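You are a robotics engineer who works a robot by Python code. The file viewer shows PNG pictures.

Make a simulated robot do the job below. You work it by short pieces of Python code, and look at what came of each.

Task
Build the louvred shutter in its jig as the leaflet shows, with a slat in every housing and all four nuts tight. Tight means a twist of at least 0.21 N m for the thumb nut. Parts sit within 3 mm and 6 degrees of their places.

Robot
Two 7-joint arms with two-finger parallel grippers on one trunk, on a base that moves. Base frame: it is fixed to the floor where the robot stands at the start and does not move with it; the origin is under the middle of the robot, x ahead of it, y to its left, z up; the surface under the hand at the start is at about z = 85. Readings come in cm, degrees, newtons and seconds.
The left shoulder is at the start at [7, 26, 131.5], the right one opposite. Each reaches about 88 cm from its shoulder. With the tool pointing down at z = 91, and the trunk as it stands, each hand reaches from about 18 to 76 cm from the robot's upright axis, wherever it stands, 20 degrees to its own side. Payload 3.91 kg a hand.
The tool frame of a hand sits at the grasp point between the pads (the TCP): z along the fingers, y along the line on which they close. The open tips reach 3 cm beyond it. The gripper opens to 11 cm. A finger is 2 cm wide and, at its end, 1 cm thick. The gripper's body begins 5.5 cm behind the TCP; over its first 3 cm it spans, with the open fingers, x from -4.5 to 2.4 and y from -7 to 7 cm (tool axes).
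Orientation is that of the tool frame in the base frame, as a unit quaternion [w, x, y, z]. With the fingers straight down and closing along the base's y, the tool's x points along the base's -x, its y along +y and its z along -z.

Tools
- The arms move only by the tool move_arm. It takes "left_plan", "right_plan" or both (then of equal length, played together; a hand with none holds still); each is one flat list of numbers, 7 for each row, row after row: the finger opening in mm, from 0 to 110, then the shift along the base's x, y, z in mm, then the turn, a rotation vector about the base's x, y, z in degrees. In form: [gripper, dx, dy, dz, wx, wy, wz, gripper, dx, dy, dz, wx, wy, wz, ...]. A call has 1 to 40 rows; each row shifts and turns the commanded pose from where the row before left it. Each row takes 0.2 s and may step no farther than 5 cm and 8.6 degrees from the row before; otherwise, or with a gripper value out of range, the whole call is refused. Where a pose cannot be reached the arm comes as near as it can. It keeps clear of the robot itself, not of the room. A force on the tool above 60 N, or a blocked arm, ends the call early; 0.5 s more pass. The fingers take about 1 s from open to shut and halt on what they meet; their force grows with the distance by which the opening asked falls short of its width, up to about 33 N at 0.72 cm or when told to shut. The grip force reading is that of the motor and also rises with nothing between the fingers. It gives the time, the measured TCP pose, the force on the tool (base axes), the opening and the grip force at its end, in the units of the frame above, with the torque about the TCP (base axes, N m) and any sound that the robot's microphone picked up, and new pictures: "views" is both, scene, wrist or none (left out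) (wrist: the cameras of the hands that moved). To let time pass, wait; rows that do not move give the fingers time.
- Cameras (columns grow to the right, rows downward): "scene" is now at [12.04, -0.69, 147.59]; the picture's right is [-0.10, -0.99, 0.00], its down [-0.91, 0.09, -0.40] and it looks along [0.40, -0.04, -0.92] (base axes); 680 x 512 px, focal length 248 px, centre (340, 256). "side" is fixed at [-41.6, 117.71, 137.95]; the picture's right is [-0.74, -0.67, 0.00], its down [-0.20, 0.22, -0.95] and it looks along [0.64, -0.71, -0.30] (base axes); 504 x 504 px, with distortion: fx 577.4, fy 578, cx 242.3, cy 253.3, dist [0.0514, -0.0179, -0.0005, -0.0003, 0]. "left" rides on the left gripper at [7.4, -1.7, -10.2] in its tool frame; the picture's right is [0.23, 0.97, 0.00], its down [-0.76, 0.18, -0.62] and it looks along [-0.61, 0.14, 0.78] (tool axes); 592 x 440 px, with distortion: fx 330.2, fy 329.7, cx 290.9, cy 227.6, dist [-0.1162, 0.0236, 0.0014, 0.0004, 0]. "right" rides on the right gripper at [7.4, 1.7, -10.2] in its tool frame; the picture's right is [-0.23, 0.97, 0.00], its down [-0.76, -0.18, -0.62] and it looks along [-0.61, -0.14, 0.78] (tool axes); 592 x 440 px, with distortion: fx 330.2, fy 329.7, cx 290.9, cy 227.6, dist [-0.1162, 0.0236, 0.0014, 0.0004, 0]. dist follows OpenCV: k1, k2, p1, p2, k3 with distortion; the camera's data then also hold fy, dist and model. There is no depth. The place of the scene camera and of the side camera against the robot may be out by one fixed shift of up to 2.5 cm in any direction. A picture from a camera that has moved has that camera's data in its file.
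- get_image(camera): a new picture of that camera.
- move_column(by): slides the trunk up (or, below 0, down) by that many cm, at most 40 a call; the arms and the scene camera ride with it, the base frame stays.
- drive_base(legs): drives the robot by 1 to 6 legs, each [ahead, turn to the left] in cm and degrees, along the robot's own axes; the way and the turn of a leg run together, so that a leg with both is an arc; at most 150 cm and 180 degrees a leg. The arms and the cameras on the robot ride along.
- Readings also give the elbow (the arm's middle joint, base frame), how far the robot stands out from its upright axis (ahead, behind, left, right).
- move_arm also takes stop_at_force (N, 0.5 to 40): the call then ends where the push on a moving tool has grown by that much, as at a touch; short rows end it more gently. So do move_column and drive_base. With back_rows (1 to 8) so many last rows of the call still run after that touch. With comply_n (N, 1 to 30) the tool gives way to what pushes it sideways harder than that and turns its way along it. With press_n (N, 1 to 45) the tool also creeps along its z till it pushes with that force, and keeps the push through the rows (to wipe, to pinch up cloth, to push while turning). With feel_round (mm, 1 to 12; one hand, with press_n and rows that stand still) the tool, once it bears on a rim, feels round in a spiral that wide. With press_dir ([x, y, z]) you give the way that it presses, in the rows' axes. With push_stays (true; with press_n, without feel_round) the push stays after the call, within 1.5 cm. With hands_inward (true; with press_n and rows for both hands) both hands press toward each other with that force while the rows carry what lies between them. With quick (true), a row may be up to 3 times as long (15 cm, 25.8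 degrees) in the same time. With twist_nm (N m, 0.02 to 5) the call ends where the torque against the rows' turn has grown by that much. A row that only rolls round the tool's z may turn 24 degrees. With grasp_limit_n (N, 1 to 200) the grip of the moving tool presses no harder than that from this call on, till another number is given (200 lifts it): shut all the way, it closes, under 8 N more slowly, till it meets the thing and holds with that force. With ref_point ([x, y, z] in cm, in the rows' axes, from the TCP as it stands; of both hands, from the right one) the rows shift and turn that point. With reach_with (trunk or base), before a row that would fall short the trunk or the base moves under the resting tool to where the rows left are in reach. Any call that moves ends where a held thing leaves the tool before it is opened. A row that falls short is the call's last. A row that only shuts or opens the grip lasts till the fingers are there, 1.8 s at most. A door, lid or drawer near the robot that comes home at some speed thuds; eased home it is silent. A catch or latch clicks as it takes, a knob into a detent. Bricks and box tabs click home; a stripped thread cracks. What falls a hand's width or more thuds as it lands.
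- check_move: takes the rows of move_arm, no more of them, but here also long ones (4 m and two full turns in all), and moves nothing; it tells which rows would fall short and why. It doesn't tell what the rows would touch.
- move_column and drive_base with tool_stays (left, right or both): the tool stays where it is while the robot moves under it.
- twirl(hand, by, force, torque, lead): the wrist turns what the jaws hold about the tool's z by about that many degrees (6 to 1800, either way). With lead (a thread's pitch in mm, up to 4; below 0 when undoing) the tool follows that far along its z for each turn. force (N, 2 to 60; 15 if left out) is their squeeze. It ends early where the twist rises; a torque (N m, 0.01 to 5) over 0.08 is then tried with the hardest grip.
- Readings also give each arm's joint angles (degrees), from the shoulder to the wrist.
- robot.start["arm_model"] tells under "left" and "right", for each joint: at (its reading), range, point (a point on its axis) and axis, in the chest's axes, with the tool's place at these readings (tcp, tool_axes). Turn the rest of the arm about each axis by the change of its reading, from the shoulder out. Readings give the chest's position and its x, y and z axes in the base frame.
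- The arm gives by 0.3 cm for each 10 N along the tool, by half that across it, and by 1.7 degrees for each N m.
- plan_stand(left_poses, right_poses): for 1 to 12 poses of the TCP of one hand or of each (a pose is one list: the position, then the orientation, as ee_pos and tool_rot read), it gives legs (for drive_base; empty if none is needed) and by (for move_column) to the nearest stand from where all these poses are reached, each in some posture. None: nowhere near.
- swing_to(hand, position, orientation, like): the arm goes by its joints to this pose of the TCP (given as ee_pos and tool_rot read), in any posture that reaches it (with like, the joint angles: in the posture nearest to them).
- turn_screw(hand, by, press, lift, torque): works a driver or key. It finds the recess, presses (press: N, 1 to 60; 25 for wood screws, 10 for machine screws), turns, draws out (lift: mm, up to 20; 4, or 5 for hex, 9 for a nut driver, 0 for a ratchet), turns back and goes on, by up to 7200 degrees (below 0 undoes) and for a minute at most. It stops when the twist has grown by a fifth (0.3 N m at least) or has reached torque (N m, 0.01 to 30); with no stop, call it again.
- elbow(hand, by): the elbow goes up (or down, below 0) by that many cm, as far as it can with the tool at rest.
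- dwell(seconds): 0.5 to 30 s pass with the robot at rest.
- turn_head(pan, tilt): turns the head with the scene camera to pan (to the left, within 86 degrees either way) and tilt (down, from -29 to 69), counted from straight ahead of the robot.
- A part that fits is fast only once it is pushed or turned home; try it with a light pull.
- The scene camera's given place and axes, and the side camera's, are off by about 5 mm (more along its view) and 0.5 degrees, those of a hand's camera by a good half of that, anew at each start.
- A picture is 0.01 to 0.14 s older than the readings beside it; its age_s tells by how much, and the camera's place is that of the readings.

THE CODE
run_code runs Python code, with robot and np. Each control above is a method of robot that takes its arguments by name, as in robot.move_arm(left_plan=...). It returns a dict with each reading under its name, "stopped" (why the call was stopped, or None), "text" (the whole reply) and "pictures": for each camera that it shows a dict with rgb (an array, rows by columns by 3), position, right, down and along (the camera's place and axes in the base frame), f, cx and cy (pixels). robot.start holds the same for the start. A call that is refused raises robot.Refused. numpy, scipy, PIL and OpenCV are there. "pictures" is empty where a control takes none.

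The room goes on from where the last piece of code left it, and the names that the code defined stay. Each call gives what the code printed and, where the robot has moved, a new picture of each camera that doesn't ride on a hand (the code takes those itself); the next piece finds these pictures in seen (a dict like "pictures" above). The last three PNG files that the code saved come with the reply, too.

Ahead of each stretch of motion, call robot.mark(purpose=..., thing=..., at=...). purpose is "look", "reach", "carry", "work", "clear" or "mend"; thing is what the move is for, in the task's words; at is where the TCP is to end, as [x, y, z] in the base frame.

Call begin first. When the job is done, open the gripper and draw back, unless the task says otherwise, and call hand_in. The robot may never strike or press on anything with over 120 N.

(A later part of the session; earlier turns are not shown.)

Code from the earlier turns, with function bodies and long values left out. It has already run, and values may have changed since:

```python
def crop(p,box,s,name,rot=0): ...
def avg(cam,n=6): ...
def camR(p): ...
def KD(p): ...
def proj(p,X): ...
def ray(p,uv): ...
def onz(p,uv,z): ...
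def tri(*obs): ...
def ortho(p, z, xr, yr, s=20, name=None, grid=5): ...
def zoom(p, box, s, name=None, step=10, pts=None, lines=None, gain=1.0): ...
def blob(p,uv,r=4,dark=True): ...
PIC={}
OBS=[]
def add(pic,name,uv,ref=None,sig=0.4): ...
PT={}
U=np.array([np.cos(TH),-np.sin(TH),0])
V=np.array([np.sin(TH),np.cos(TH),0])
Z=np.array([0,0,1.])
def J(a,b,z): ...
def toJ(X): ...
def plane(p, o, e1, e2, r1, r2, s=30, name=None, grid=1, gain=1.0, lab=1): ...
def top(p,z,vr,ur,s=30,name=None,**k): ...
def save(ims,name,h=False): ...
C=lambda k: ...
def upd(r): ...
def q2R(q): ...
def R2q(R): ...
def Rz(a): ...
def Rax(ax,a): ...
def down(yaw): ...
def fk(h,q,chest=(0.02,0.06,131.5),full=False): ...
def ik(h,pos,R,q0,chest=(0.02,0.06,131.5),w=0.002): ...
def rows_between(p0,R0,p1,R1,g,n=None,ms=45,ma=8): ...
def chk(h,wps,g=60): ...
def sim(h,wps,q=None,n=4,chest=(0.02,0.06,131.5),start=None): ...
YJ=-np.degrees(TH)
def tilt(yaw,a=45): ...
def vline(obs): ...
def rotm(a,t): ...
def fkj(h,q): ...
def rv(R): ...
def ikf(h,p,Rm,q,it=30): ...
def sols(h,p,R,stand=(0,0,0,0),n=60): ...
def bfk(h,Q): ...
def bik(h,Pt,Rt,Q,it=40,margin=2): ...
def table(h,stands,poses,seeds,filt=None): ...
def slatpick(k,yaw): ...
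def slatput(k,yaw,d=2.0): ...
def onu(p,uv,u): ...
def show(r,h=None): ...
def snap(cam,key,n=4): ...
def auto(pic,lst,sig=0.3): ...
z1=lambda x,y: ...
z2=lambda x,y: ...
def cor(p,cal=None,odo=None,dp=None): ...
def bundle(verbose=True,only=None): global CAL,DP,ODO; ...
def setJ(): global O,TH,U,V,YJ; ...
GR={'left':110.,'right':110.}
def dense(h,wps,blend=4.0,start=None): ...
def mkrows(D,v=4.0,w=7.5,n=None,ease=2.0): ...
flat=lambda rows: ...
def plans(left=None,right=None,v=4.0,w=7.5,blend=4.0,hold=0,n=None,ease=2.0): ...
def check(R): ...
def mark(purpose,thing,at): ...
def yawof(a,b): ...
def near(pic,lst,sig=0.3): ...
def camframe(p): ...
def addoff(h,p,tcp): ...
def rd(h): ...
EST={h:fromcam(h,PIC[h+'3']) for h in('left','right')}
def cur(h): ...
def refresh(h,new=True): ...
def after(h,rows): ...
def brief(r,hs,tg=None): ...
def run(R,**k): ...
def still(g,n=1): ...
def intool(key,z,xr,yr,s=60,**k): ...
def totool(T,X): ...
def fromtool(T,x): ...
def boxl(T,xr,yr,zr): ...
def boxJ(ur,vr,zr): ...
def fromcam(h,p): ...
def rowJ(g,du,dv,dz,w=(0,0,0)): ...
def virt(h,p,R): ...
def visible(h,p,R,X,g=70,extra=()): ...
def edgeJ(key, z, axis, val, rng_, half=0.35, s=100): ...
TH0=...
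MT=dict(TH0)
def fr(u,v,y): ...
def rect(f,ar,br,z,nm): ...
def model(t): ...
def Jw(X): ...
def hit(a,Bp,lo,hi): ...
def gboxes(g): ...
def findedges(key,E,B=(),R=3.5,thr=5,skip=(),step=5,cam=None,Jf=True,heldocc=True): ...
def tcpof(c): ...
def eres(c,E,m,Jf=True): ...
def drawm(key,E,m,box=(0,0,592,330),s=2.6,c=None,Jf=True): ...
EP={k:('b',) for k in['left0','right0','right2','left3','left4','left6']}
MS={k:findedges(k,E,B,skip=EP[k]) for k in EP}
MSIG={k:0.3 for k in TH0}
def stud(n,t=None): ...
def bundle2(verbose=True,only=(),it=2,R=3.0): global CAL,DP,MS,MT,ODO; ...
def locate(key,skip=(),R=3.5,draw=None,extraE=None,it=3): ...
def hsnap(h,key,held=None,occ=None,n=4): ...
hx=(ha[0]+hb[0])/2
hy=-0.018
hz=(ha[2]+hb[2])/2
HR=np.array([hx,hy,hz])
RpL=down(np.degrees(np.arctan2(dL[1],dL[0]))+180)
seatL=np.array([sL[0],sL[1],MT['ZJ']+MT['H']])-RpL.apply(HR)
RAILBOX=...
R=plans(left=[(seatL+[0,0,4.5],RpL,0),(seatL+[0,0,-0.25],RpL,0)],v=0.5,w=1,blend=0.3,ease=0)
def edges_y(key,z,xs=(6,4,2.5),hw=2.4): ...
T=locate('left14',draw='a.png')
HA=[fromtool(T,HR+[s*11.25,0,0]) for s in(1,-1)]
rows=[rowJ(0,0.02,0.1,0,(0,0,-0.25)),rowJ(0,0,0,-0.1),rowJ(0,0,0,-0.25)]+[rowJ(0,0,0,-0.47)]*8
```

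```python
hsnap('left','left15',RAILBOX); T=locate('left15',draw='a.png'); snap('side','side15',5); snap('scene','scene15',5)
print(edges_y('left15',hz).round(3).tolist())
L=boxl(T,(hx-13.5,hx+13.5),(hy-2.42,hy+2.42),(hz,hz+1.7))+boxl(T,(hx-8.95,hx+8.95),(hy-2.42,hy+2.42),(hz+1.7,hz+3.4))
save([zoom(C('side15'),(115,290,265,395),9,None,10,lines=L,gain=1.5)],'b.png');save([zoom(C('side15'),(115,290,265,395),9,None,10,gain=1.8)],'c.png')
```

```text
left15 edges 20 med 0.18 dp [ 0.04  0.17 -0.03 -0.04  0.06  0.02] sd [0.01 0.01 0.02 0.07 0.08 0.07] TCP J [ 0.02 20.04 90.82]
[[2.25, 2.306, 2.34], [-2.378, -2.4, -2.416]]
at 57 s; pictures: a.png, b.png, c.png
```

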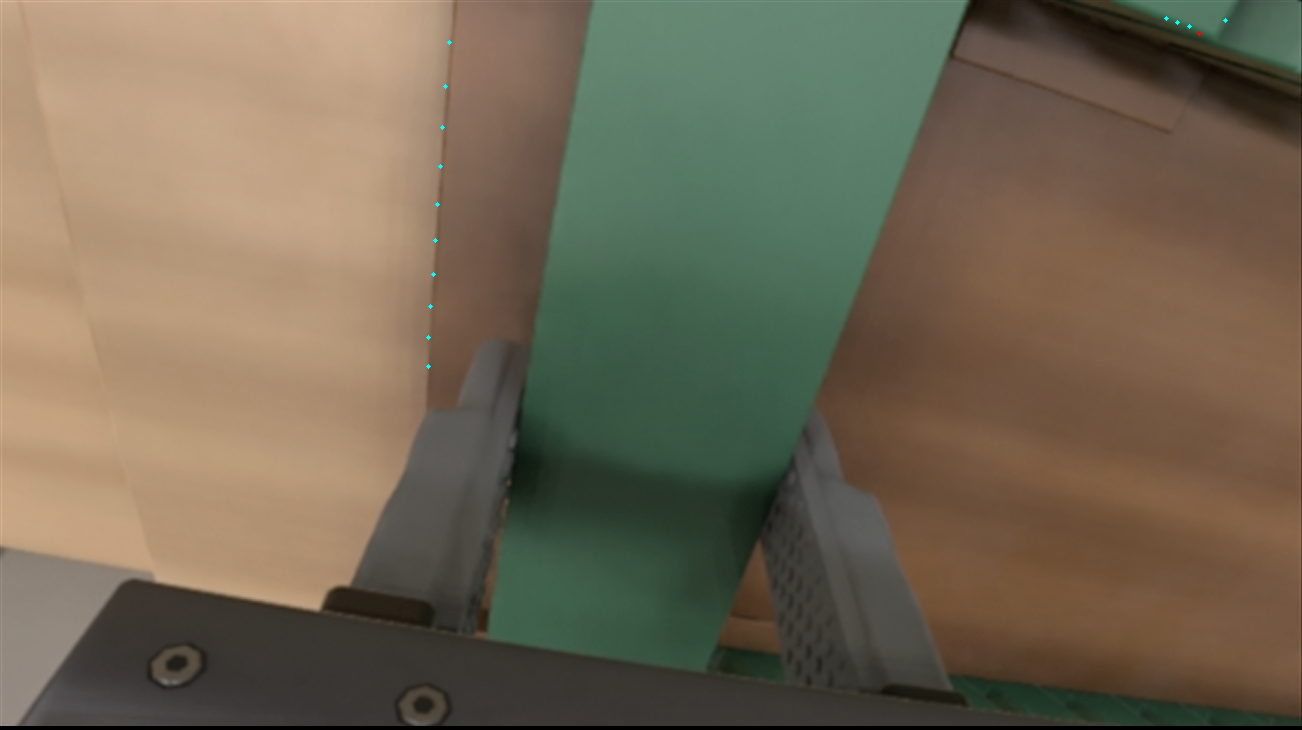

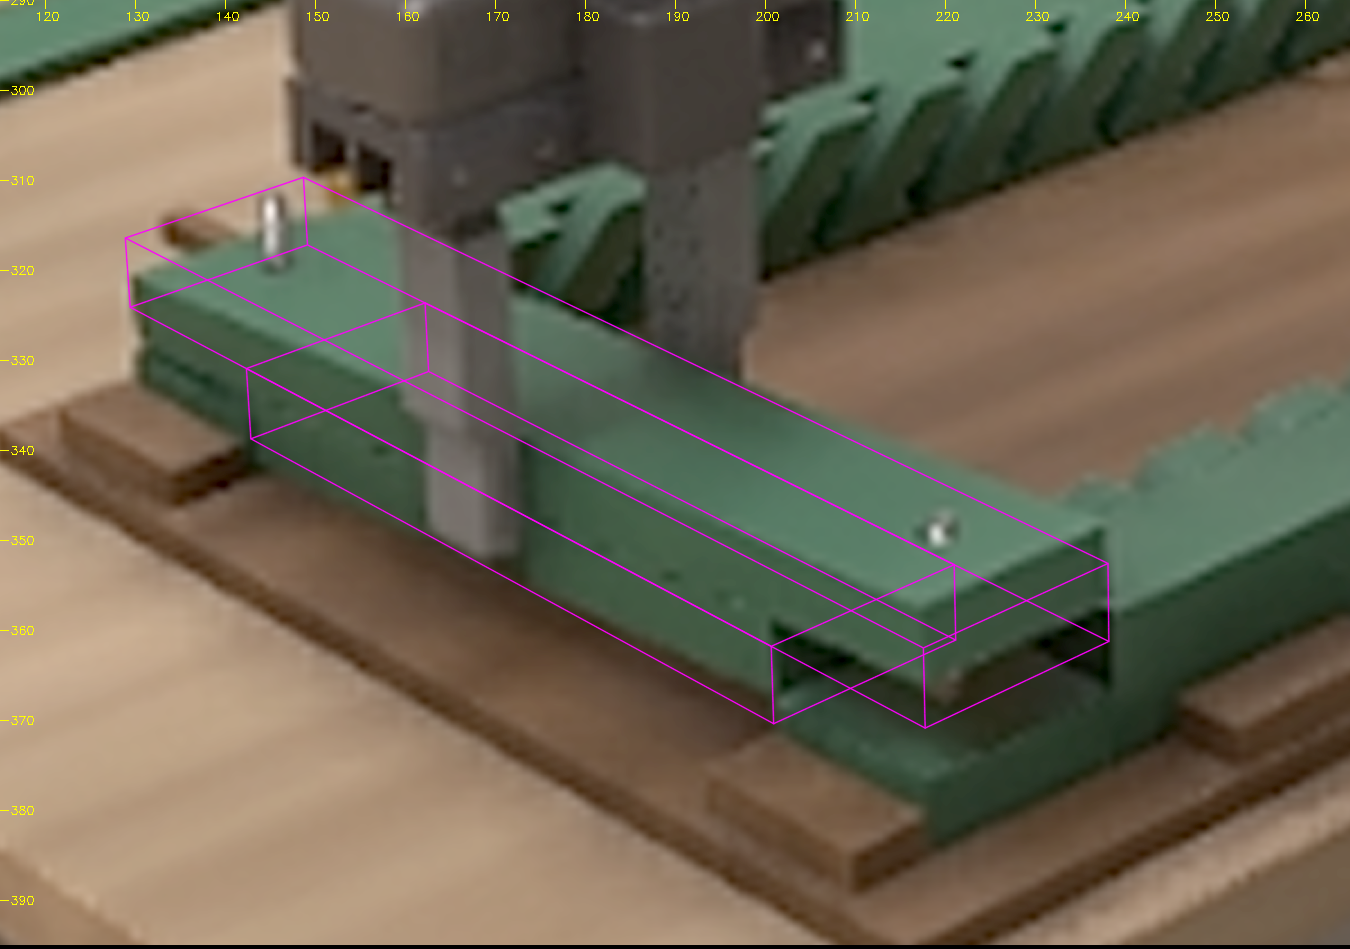

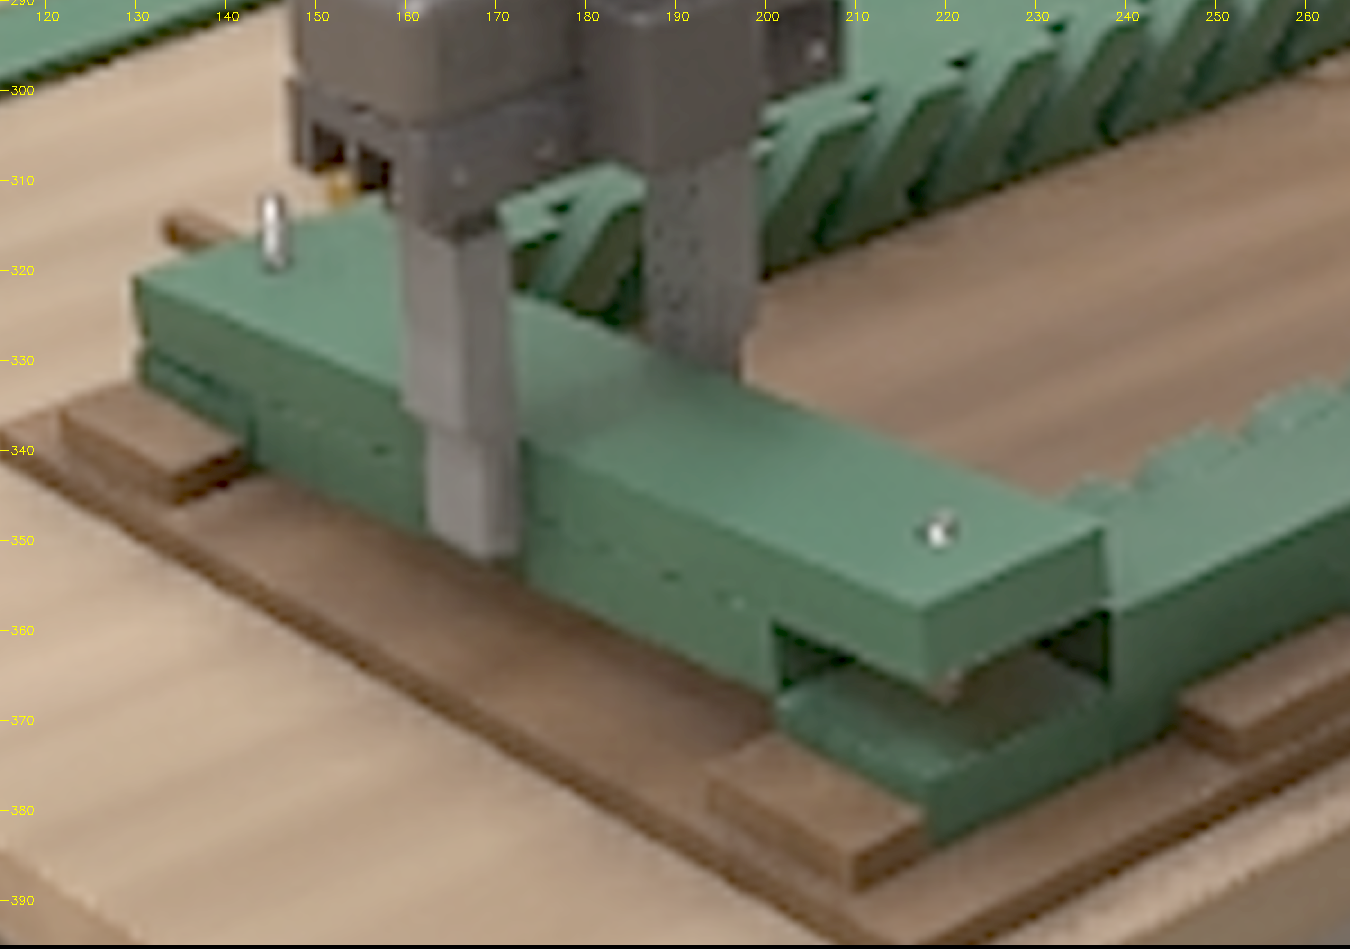

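```python
cr=toJ((PT['rLf']+PT['rLn'])/2); print(cr)
save([plane(C('left10'),J(cr[0],cr[1]-2.42,0),U,Z,(-14.5,-6),(89,84.5),100,grid=0.5,lab=2,gain=2),plane(C('left0'),J(cr[0],cr[1]-2.42,0),U,Z,(-14.5,-6),(89,84.5),100,grid=0.5,lab=2,gain=2)],'a.png')
save([plane(C('side0'),J(cr[0],cr[1]+2.42,0),U,Z,(-14.5,-6),(89,84.5),100,grid=0.5,lab=2,gain=2),plane(C('side15'),J(0,22.45,0),U,Z,(-14.5,-6),(92,85.5),100,grid=0.5,lab=2,gain=2)],'b.png')
```

```text
[15.89783874 29.95572348 88.31124198]
at 57 s; pictures: a.png, b.png
```

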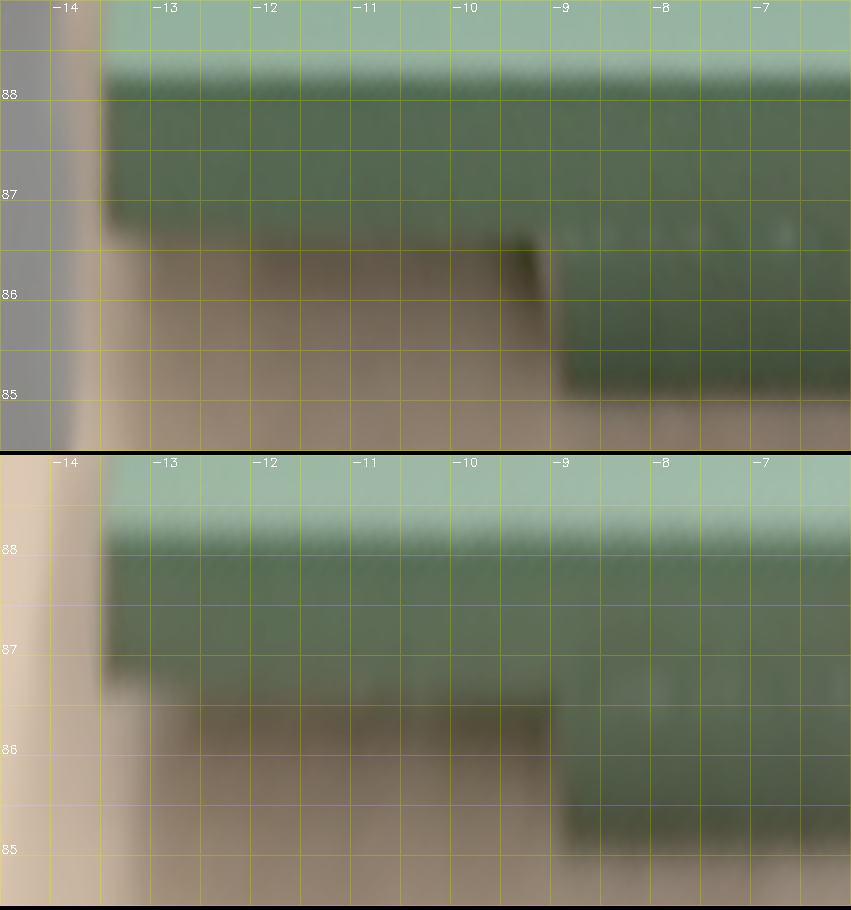

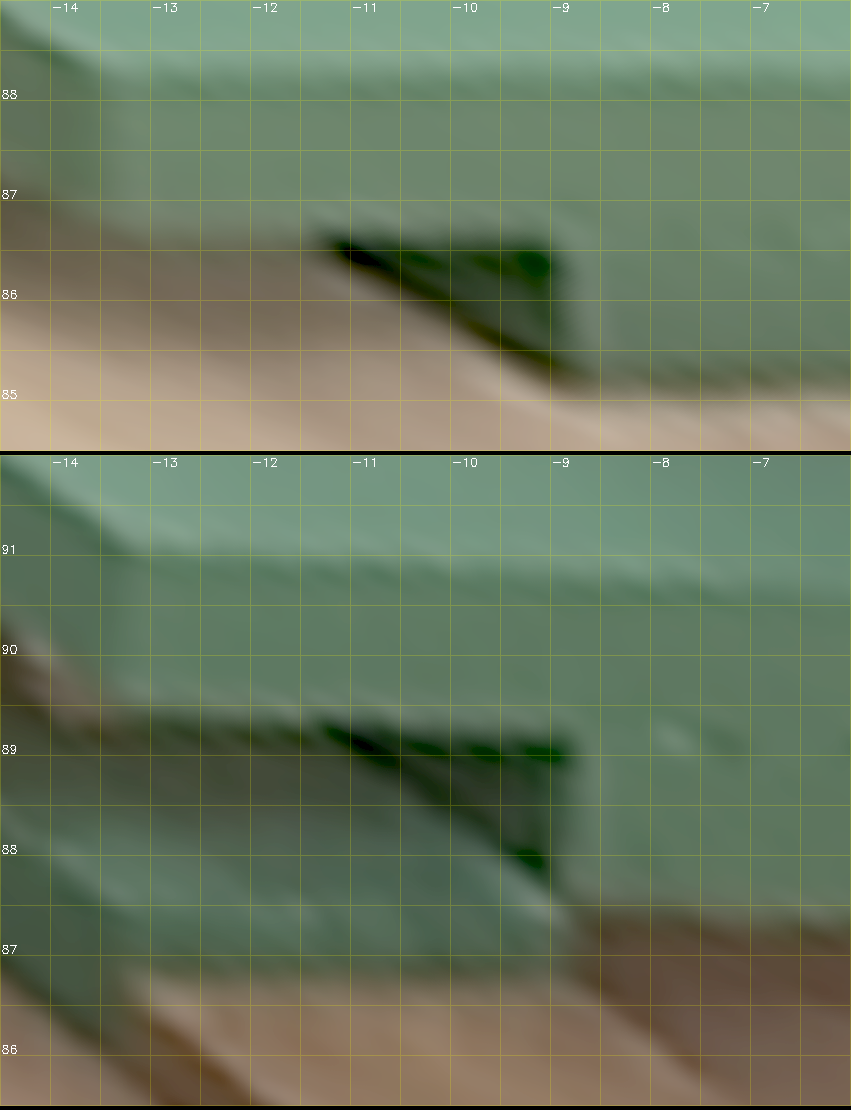

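```python
mark('mend','left rail',seatL)
rows=[rowJ(0,-0.03,0,0.38,(0,-2.05,0.1))]*2+[rowJ(0,0,0,-0.25)]+[rowJ(0,0,0,-0.4)]*5
r=run({'left':rows},stop_at_force=9)
snap('side','side16',5); save([zoom(C('side16'),(115,290,265,395),8,None,10,gain=1.8)],'c.png')
```

```text
left J [-0.19 19.78 89.86] yaw 179.88 err [-0.12 -0.09  0.49] [-0.01 -0.05  0.16] rd [ 0.05  0.38 -0.01] 
  F_J [ 0.  -0.7 -2.9] T_J [-0.03  0.01 -0.03] w 4.87 33.0 q [59.4, 27.2, -124.9, 125.6, -64.5, -53.7, 16.6] el [51.98, 65.2, 122.9]
  t 59.7 chest z 142.19 ["stopped in row 8 (left hand): the force on the tool changed by as much as was asked; the commanded pose now lies on the row's line, as far along as the tool got"]
at 60 s; pictures: scene, side, c.png
```

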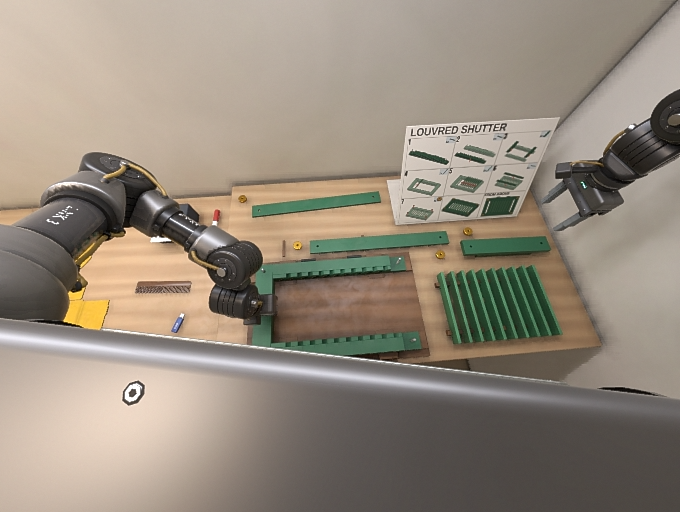

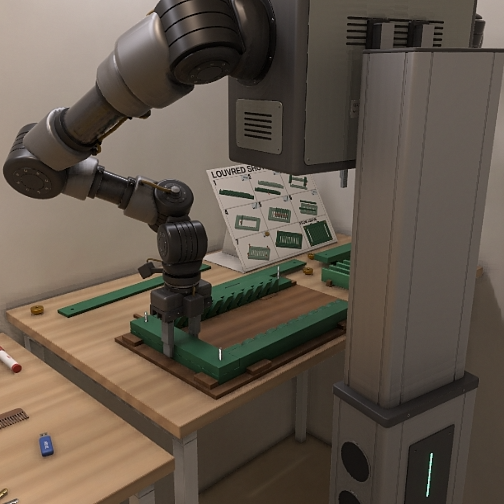

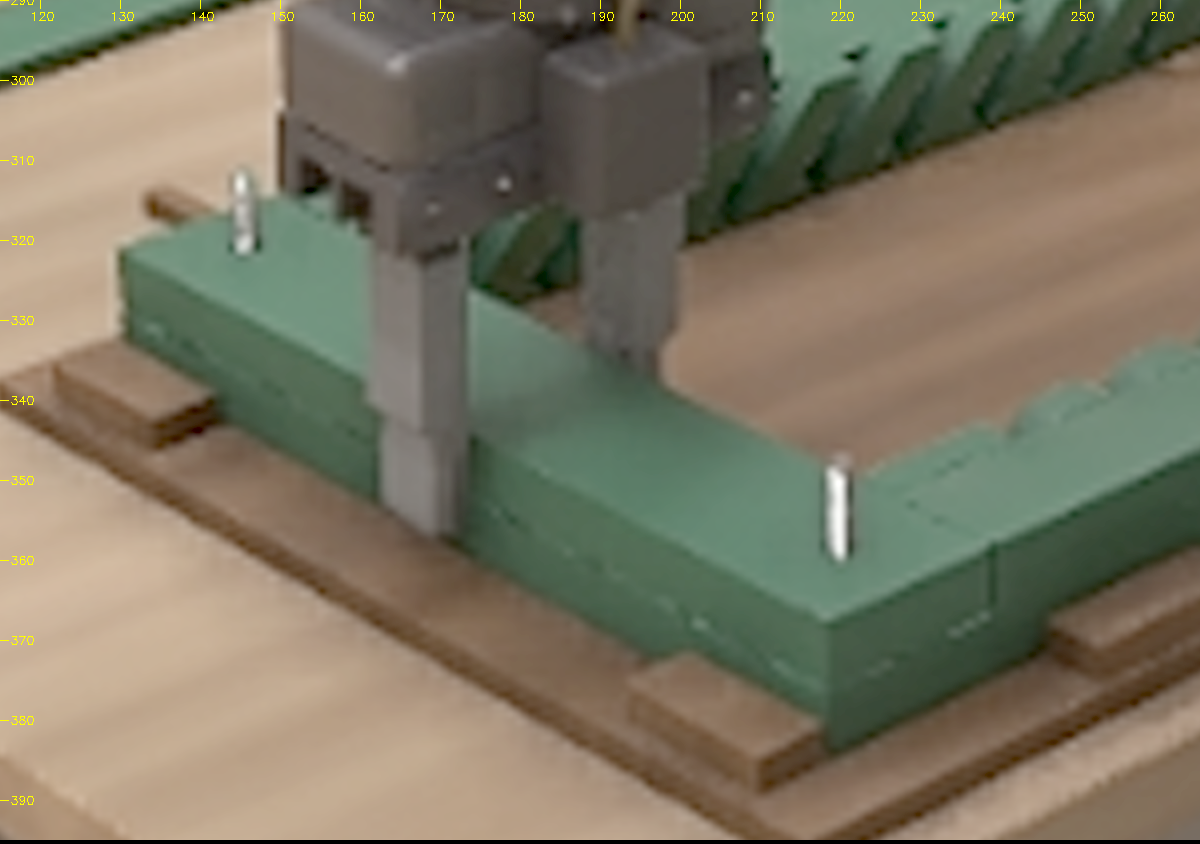

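```python
cR=(PT['rRL']+PT['rRR'])/2; yR=yawof('rRL','rRR'); gR=np.array([cR[0],cR[1],88.85]); refresh('right',False)
p0=cur('left')[0]; GR['left']=66
R=plans(left=[(p0+[0,0,8],None,66),(J(12,27,103),down(YJ+225),66),(J(24,30,106),down(YJ+270),66)],right=[(gR+[0,0,7],down(yR-90),68),(gR,None,66)],v=3.5,blend=5)
R['left']=still(66,1)+R['left']; R['right']=still(70,1)+R['right']
c=check(R)
if 'every row' in c['text']:
    mark('reach','right rail (left hand lets go of the left rail and draws back)',gR)
    r=run(R)
    hsnap('right','right17',[((-13.7,-2.6,0.3),(13.7,2.6,4.0))]); hsnap('left','left17'); snap('scene','scene17',5)
    zoom(C('right17'),(0,0,592,330),2.6,'a.png',20); zoom(C('left17'),(0,0,592,330),2.6,'b.png',20)
```

```text
17 rows: every row is in reach
left J [ 24.15  30.03 106.11] yaw -89.9 err [0.15 0.03 0.11] [0.04 0.15 0.1 ] rd [0.05 0.11 0.1 ] 
  F_J [ 0.2 -0.2 -0.1] T_J [0.01 0.01 0.02] w 6.56 0.1 q [94.0, 50.6, -117.9, 110.0, -65.8, -5.9, 68.4] el [52.09, 77.93, 142.56]
right J [ 14.37 -55.31  88.89] yaw -91.72 err [-0.07 -0.17  0.04] [-0.04 -0.21  0.01] rd [0.11 0.01 0.01] 
  F_J [ 0.5 -0.8 -0.3] T_J [-0.01  0.03 -0.03] w 6.66 0.1 q [73.0, 42.0, -125.9, 59.5, -42.0, 10.1, -162.8] el [28.04, -22.3, 131.94]
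  t 64.2 chest z 142.49 []
at 64 s; pictures: scene, side, a.png, b.png
```

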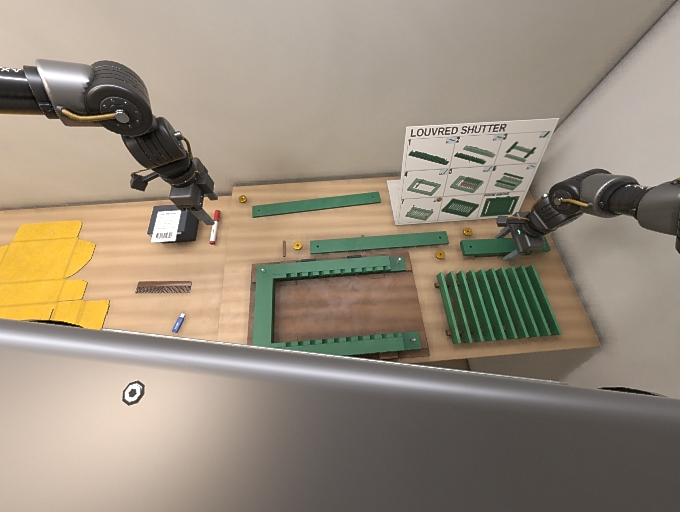

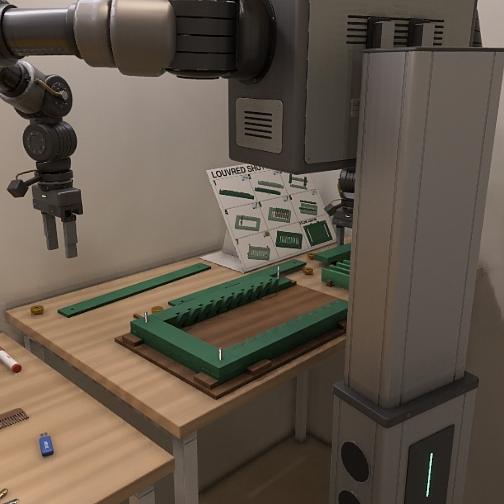

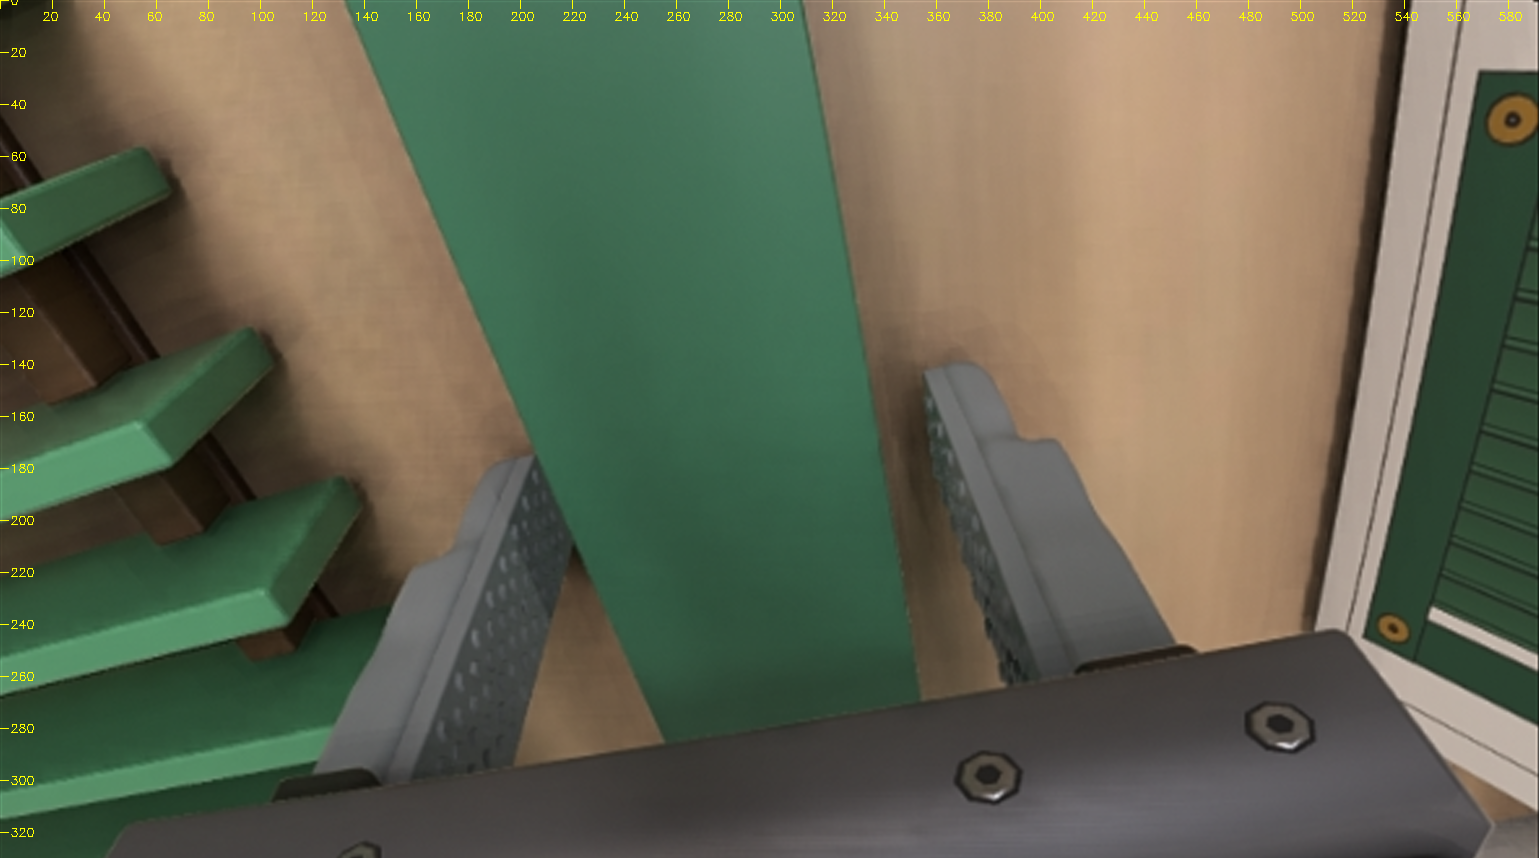

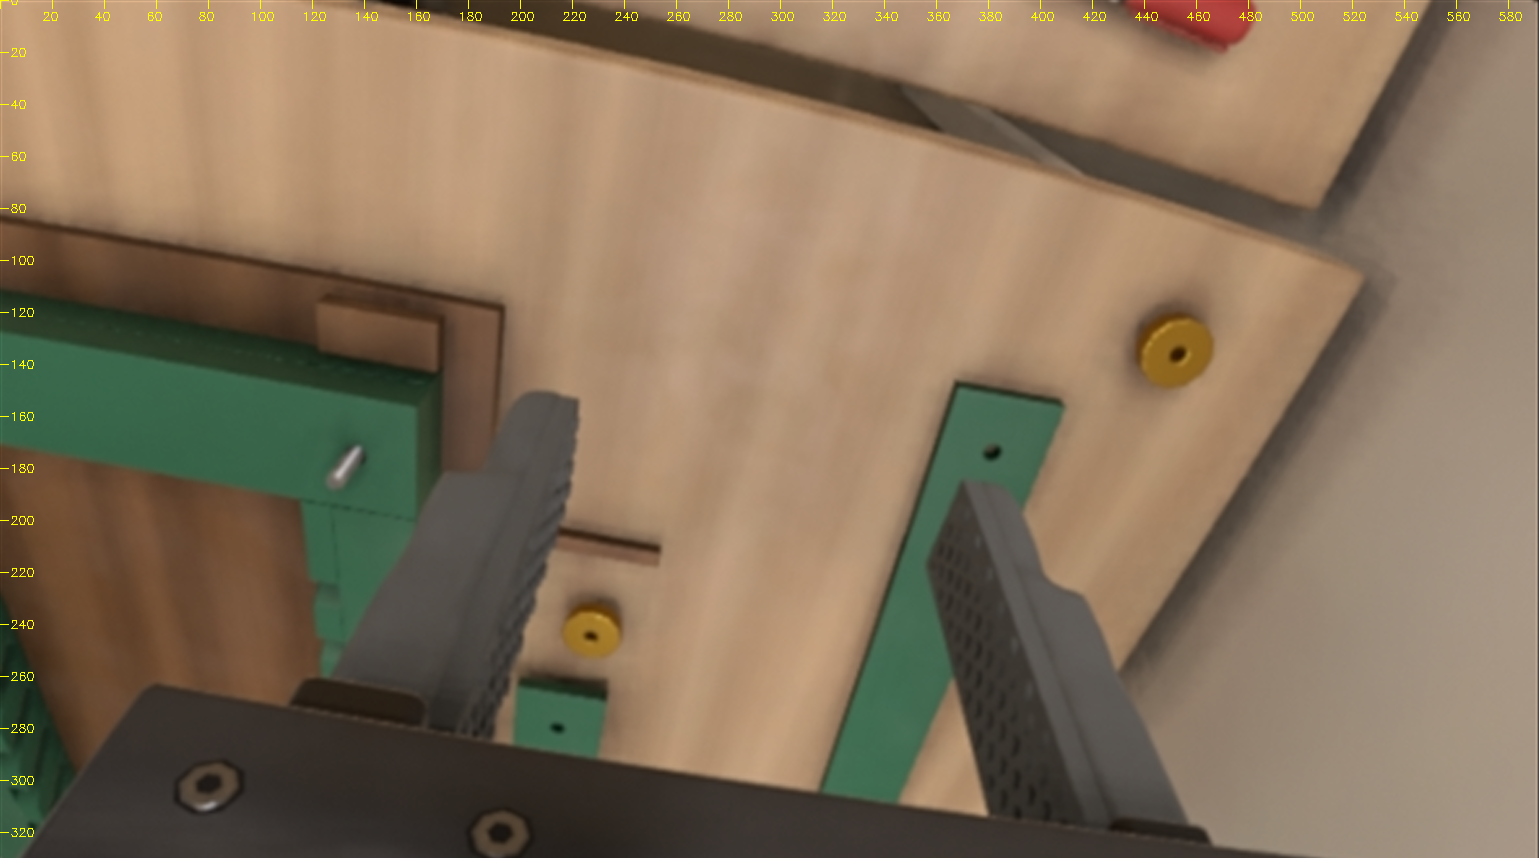

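```python
save([top(C(k),88.85,(-30,-64),(10,-15),23,grid=1,lab=2) for k in ['right0','right3']],'a.png',h=True)
save([top(C(k),88.85,(-30,-64),(10,-15),23,grid=1,lab=2) for k in ['right2','scene17']],'b.png',h=True)
save([top(C('right17'),88.85,(-48,-62),(10,2),60,grid=.5,lab=2),plane(C('right17'),J(7.1,0,0),V,Z,(-48,-62),(90,84),60,grid=.5,lab=2,gain=1.4)],'c.png')
```

```text
at 64 s; pictures: a.png, b.png, c.png
```

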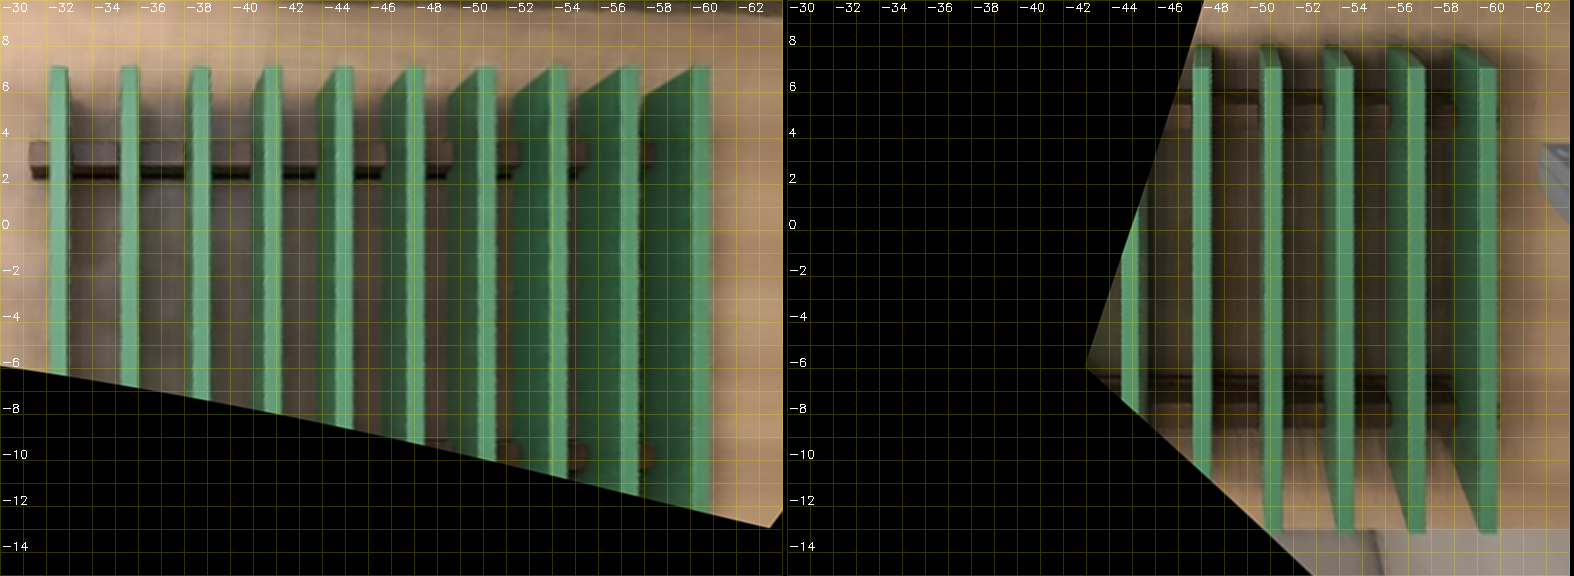

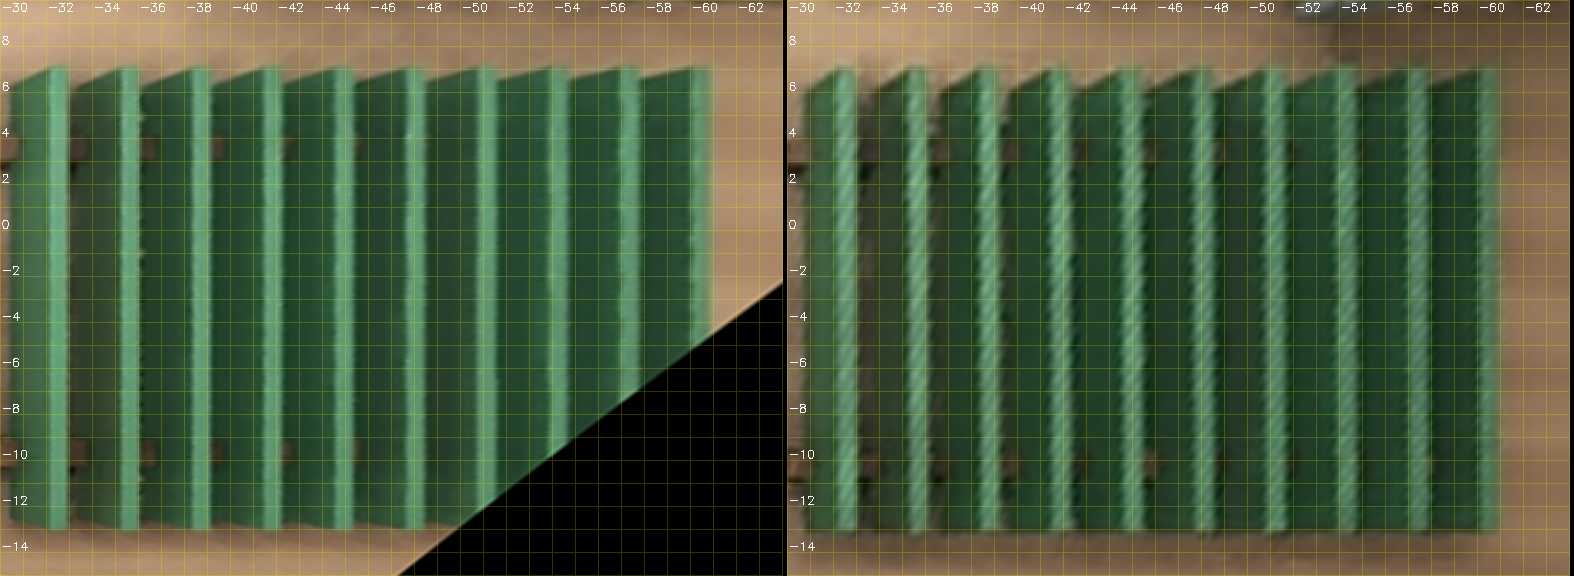

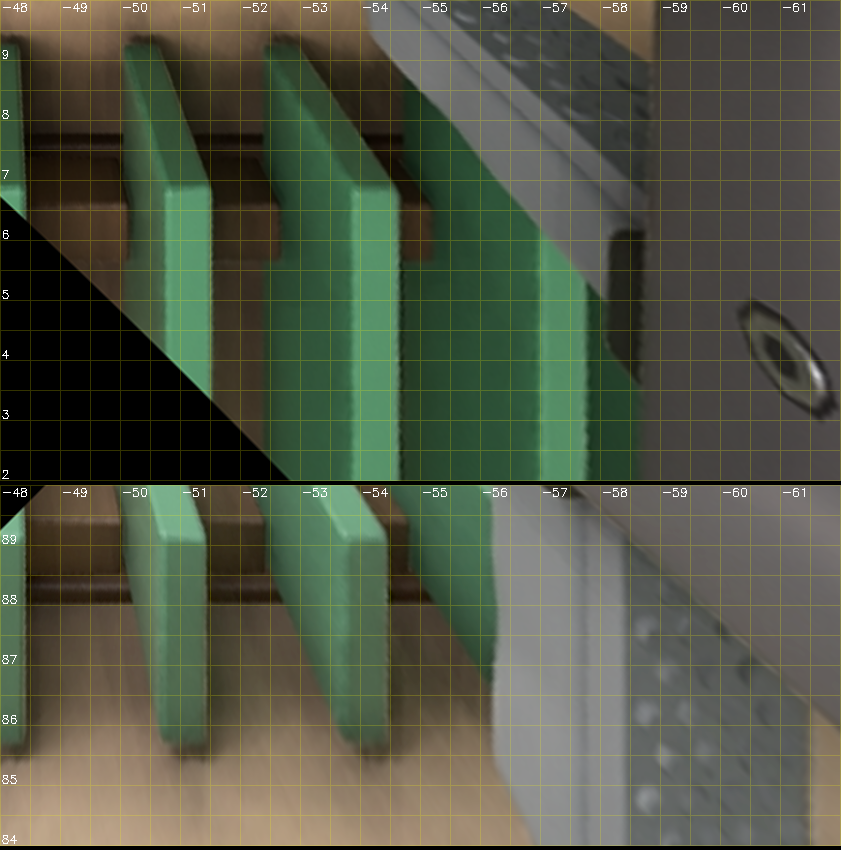

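```python
new=dict(KU=-3.0,KV=-32.55,KP=3.1,KT=0.75,KL=10.1,KZ=88.95,KY=0,KH=3.5,RW=2.42,Lu=0,Lv=20.02,Ly=0,Ru=0,Rv=-20,Ry=0)
TH0.update(new); MT.update(new); MSIG.update({k:0.2 for k in new}); MSIG.update(Lu=.08,Lv=.1,Ru=.08,Rv=.1,Ly=.3,Ry=.3)
model0=model
def model(t):
    E,B=model0(t); f=fr(t['KU'],t['KV'],t['KY'])
    for i in range(10):
        c=-i*t['KP']; E+=rect(f,(-t['KL'],t['KL']),(c-t['KT']/2,c+t['KT']/2),t['KZ'],'k%d'%i)
    for k in'LR':
        f=fr(t[k+'u'],t[k+'v'],t[k+'y']); zt=t['ZJ']+t['H']; s=1 if k=='L' else -1; w=t['RW']
        E+=[(k+'o',f(-13.48,s*w,zt),f(13.48,s*w,zt)),(k+'i',f(-8.9,-s*w,zt),f(8.9,-s*w,zt)),(k+'e',f(-13.48,-w,zt),f(-13.48,w,zt)),(k+'e',f(13.48,-w,zt),f(13.48,w,zt))]
    return E,B
for k in EP: EP[k]=EP[k]+('L','R')
EP['right3']=('L','R','b'); EP['right17']=('L','R')
OCCL=[((-13.45,17.62,85.9),(13.45,22.4,89.2))]; OCCR=[((-13.45,-17.62,85.9),(13.45,-22.4,89.2))]
PIC['left17']['occ']=OCCL+[((17.2,-38.6,85.9),(21.9,6.6,86.6))]; EP['left17']=('R','ash','bsh','alap','aend','blap','bend')
for k in['left13','left14']: EP[k]=('L','R')
auto('left17',[('N1',z2(1178,354),5),('fsL',z2(992,452),5),('N2',z2(591,636),4),('nsL',z2(557,727),4)])
bundle2(only=['rRL','rRR','N1','N2','fsL','fsR'],it=2,R=3.5)
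E,B=model(MT); save([drawm('right17',E,MS['right17'],s=1.4),drawm('right3',E,MS['right3'],s=1.4)],'a.png',h=True)
print(toJ(tcpof(C('right17'))[0]),edges_y('right17',cur('right')[0][2]-88.31).round(3))
```

```text
cost 138.2 n 2295 odo [-0.13 -0.01  0.06]
scene [ 1.76 -1.05  0.13  0.    0.12 -0.06] [0.19 0.22 0.15 0.17 0.13 0.1 ]
side [ 0.24 -0.72  2.03 -0.14  0.07  0.22] [0.23 0.29 0.18 0.11 0.09 0.09]
left [-0.04 -0.3  -0.09  0.39 -0.23  0.12] [0.04 0.08 0.1  0.06 0.06 0.06]
right [ 0.16  0.01 -0.02 -0.1   0.34  0.28] [0.06 0.09 0.1  0.08 0.08 0.07]
sceneB [ 1.79 -1.18  0.09 -0.1   0.09 -0.13] [0.18 0.26 0.13 0.19 0.12 0.07]
{'left0': [0.01, 0.03, 0.03, 0.0, 0.0, 0.03], 'left10': [-0.09, -0.06, -0.13, 0.07, 0.02, 0.01], 'left11': [-0.02, 0.03, 0.06, -0.07, 0.02, -0.05], 'left12': [0.04, -0.01, 0.0, -0.03, -0.01, -0.05], 'left13': [0.03, 0.06, 0.02, 0.1, -0.11, -0.05], 'left14': [0.01, 0.1, -0.04, 0.04, 0.0, -0.03], 'left17': [-0.05, -0.08, 0.01, 0.04, 0.02, 0.29], 'left2': [-0.0, 0.02, 0.01, -0.02, 0.0, 0.03], 'left3': [0.07, 0.01, -0.03, -0.01, -0.08, 0.0], 'left4': [-0.01, -0.01, 0.01, -0.01, -0.0, -0.01], 'right0': [-0.01, -0.02, -0.02, -0.07, -0.02, -0.04], 'right17': [0.14, -0.02, 0.01, 0.0, -0.0, -0.0], 'right2': [-0.01, 0.02, 0.06, 0.05, 0.0, 0.05], 'right3': [-0.05, -0.01, -0.04, -0.02, -0.04, -0.01], 'scene0': [0.0, -0.0, 0.0, -0.0, 0.0, 0.0], 'scene2': [-0.0, -0.0, -0.0, 0.01, 0.01, -0.01], 'scene3': [0.0, -0.0, 0.0, -0.01, -0.01, 0.02]}
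ZJ=85.83(0.12) PU=15.50(0.03) PV=25.03(0.02) ju=-0.01(0.04) jv=-0.00(0.03) jy=0.03(0.06) W=4.48(0.01) H=3.43(0.02) LH=1.69(0.02) SH=17.46(0.02) SL=22.52(0.02) HD=1.19(0.01) PI=3.20(0.00) V0=13.54(0.02) OP=1.34(0.01) ST=5.55(0.04) au=11.22(0.03) av=-0.03(0.03) ay=0.02(0.05) bu=-11.28(0.04) bv=0.03(0.04) by=-0.15(0.08) BH=1.00(0.30) KU=-2.98(0.05) KV=-32.52(0.04) KP=3.10(0.00) KT=0.77(0.01) KL=10.07(0.02) KZ=88.93(0.12) KY=-0.04(0.06) KH=3.50(0.20) RW=2.44(0.02) Lu=-0.03(0.04) Lv=19.69(0.05) Ly=0.06(0.21) Ru=0.00(0.08) Rv=-20.00(0.10) Ry=0.00(0.30)
{'left0': (123, 0.24), 'right0': (567, 0.1), 'right2': (531, 0.1), 'left3': (70, 0.13), 'left4': (10, 0.17), 'left10': (158, 0.09), 'left11': (27, 0.16), 'left12': (32, 0.12), 'right3': (366, 0.09), 'right17': (68, 0.09), 'left17': (75, 0.11), 'left13': (53, 0.12), 'left14': (29, 0.13)}
N1 [40.14 29.39 86.4 ] [0.05 0.05 0.13] 7 []
N2 [20.53 10.41 86.4 ] [0.04 0.04 0.13] 6 []
fsL [35.2  23.46 85.81] [0.05 0.04 0.13] 8 []
fsR [ 37.55 -16.45  85.81] [0.06 0.05 0.13] 6 []
rRL [ 14.74 -43.89  88.34] [0.07 0.06 0.12] 5 []
rRR [ 14.06 -66.38  88.34] [0.08 0.06 0.12] 7 []
[ 14.51638388 -55.31603996  88.90483741] [[ 2.287  2.287  2.274]
 [-2.601 -2.603 -2.605]]
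at 64 s; pictures: a.png
```

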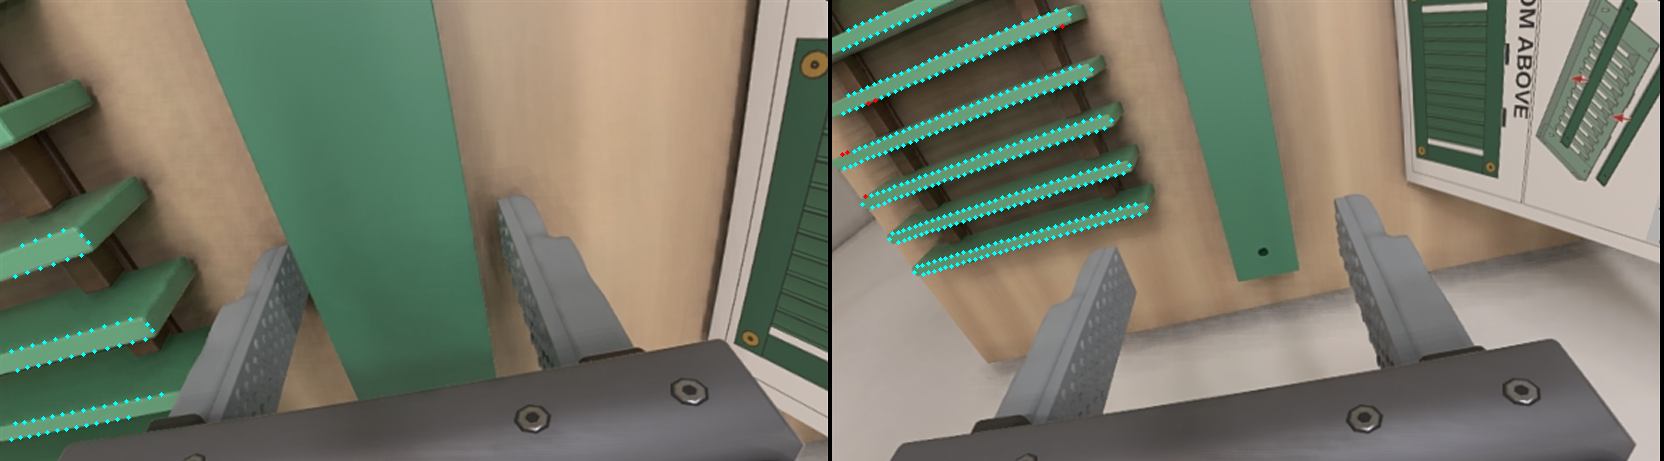

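```python
save([drawm('left17',E,MS['left17'],box=(0,60,300,300),s=4)],'a.png')
save([top(C('left17'),89.25,(28,6),(18,-4),45,grid=1)],'b.png')
m=MS['left17']; r_=eres(C('left17'),E,m)
for i in np.unique(m['idx']): print(E[i][0],E[i][1].round(1),(m['idx']==i).sum(),r_[m['idx']==i].mean().round(2))
for o in OBS:
    if o[0]=='left17': print(o[1],(proj(C('left17'),PT[o[1]])-o[2]).round(2))
```

```text
plate [-15.5  25.   85.8] 24 0.42
plate [15.5 25.  85.8] 3 1.29
ain [ 9.  17.4 89.3] 5 -0.19
ahup0 [ 9.  13.5 89.3] 1 -1.55
ain [ 9.  12.2 89.3] 1 0.08
Lo [-13.5  22.1  89.3] 21 -0.02
Li [-8.9 17.2 89.3] 17 -0.03
Le [13.5 17.3 89.3] 3 0.04
N1 [0.15 0.18]
fsL [ 0.42 -0.3 ]
N2 [-0.11 -0.11]
nsL [-0.03 -0.34]
at 64 s; pictures: a.png, b.png
```

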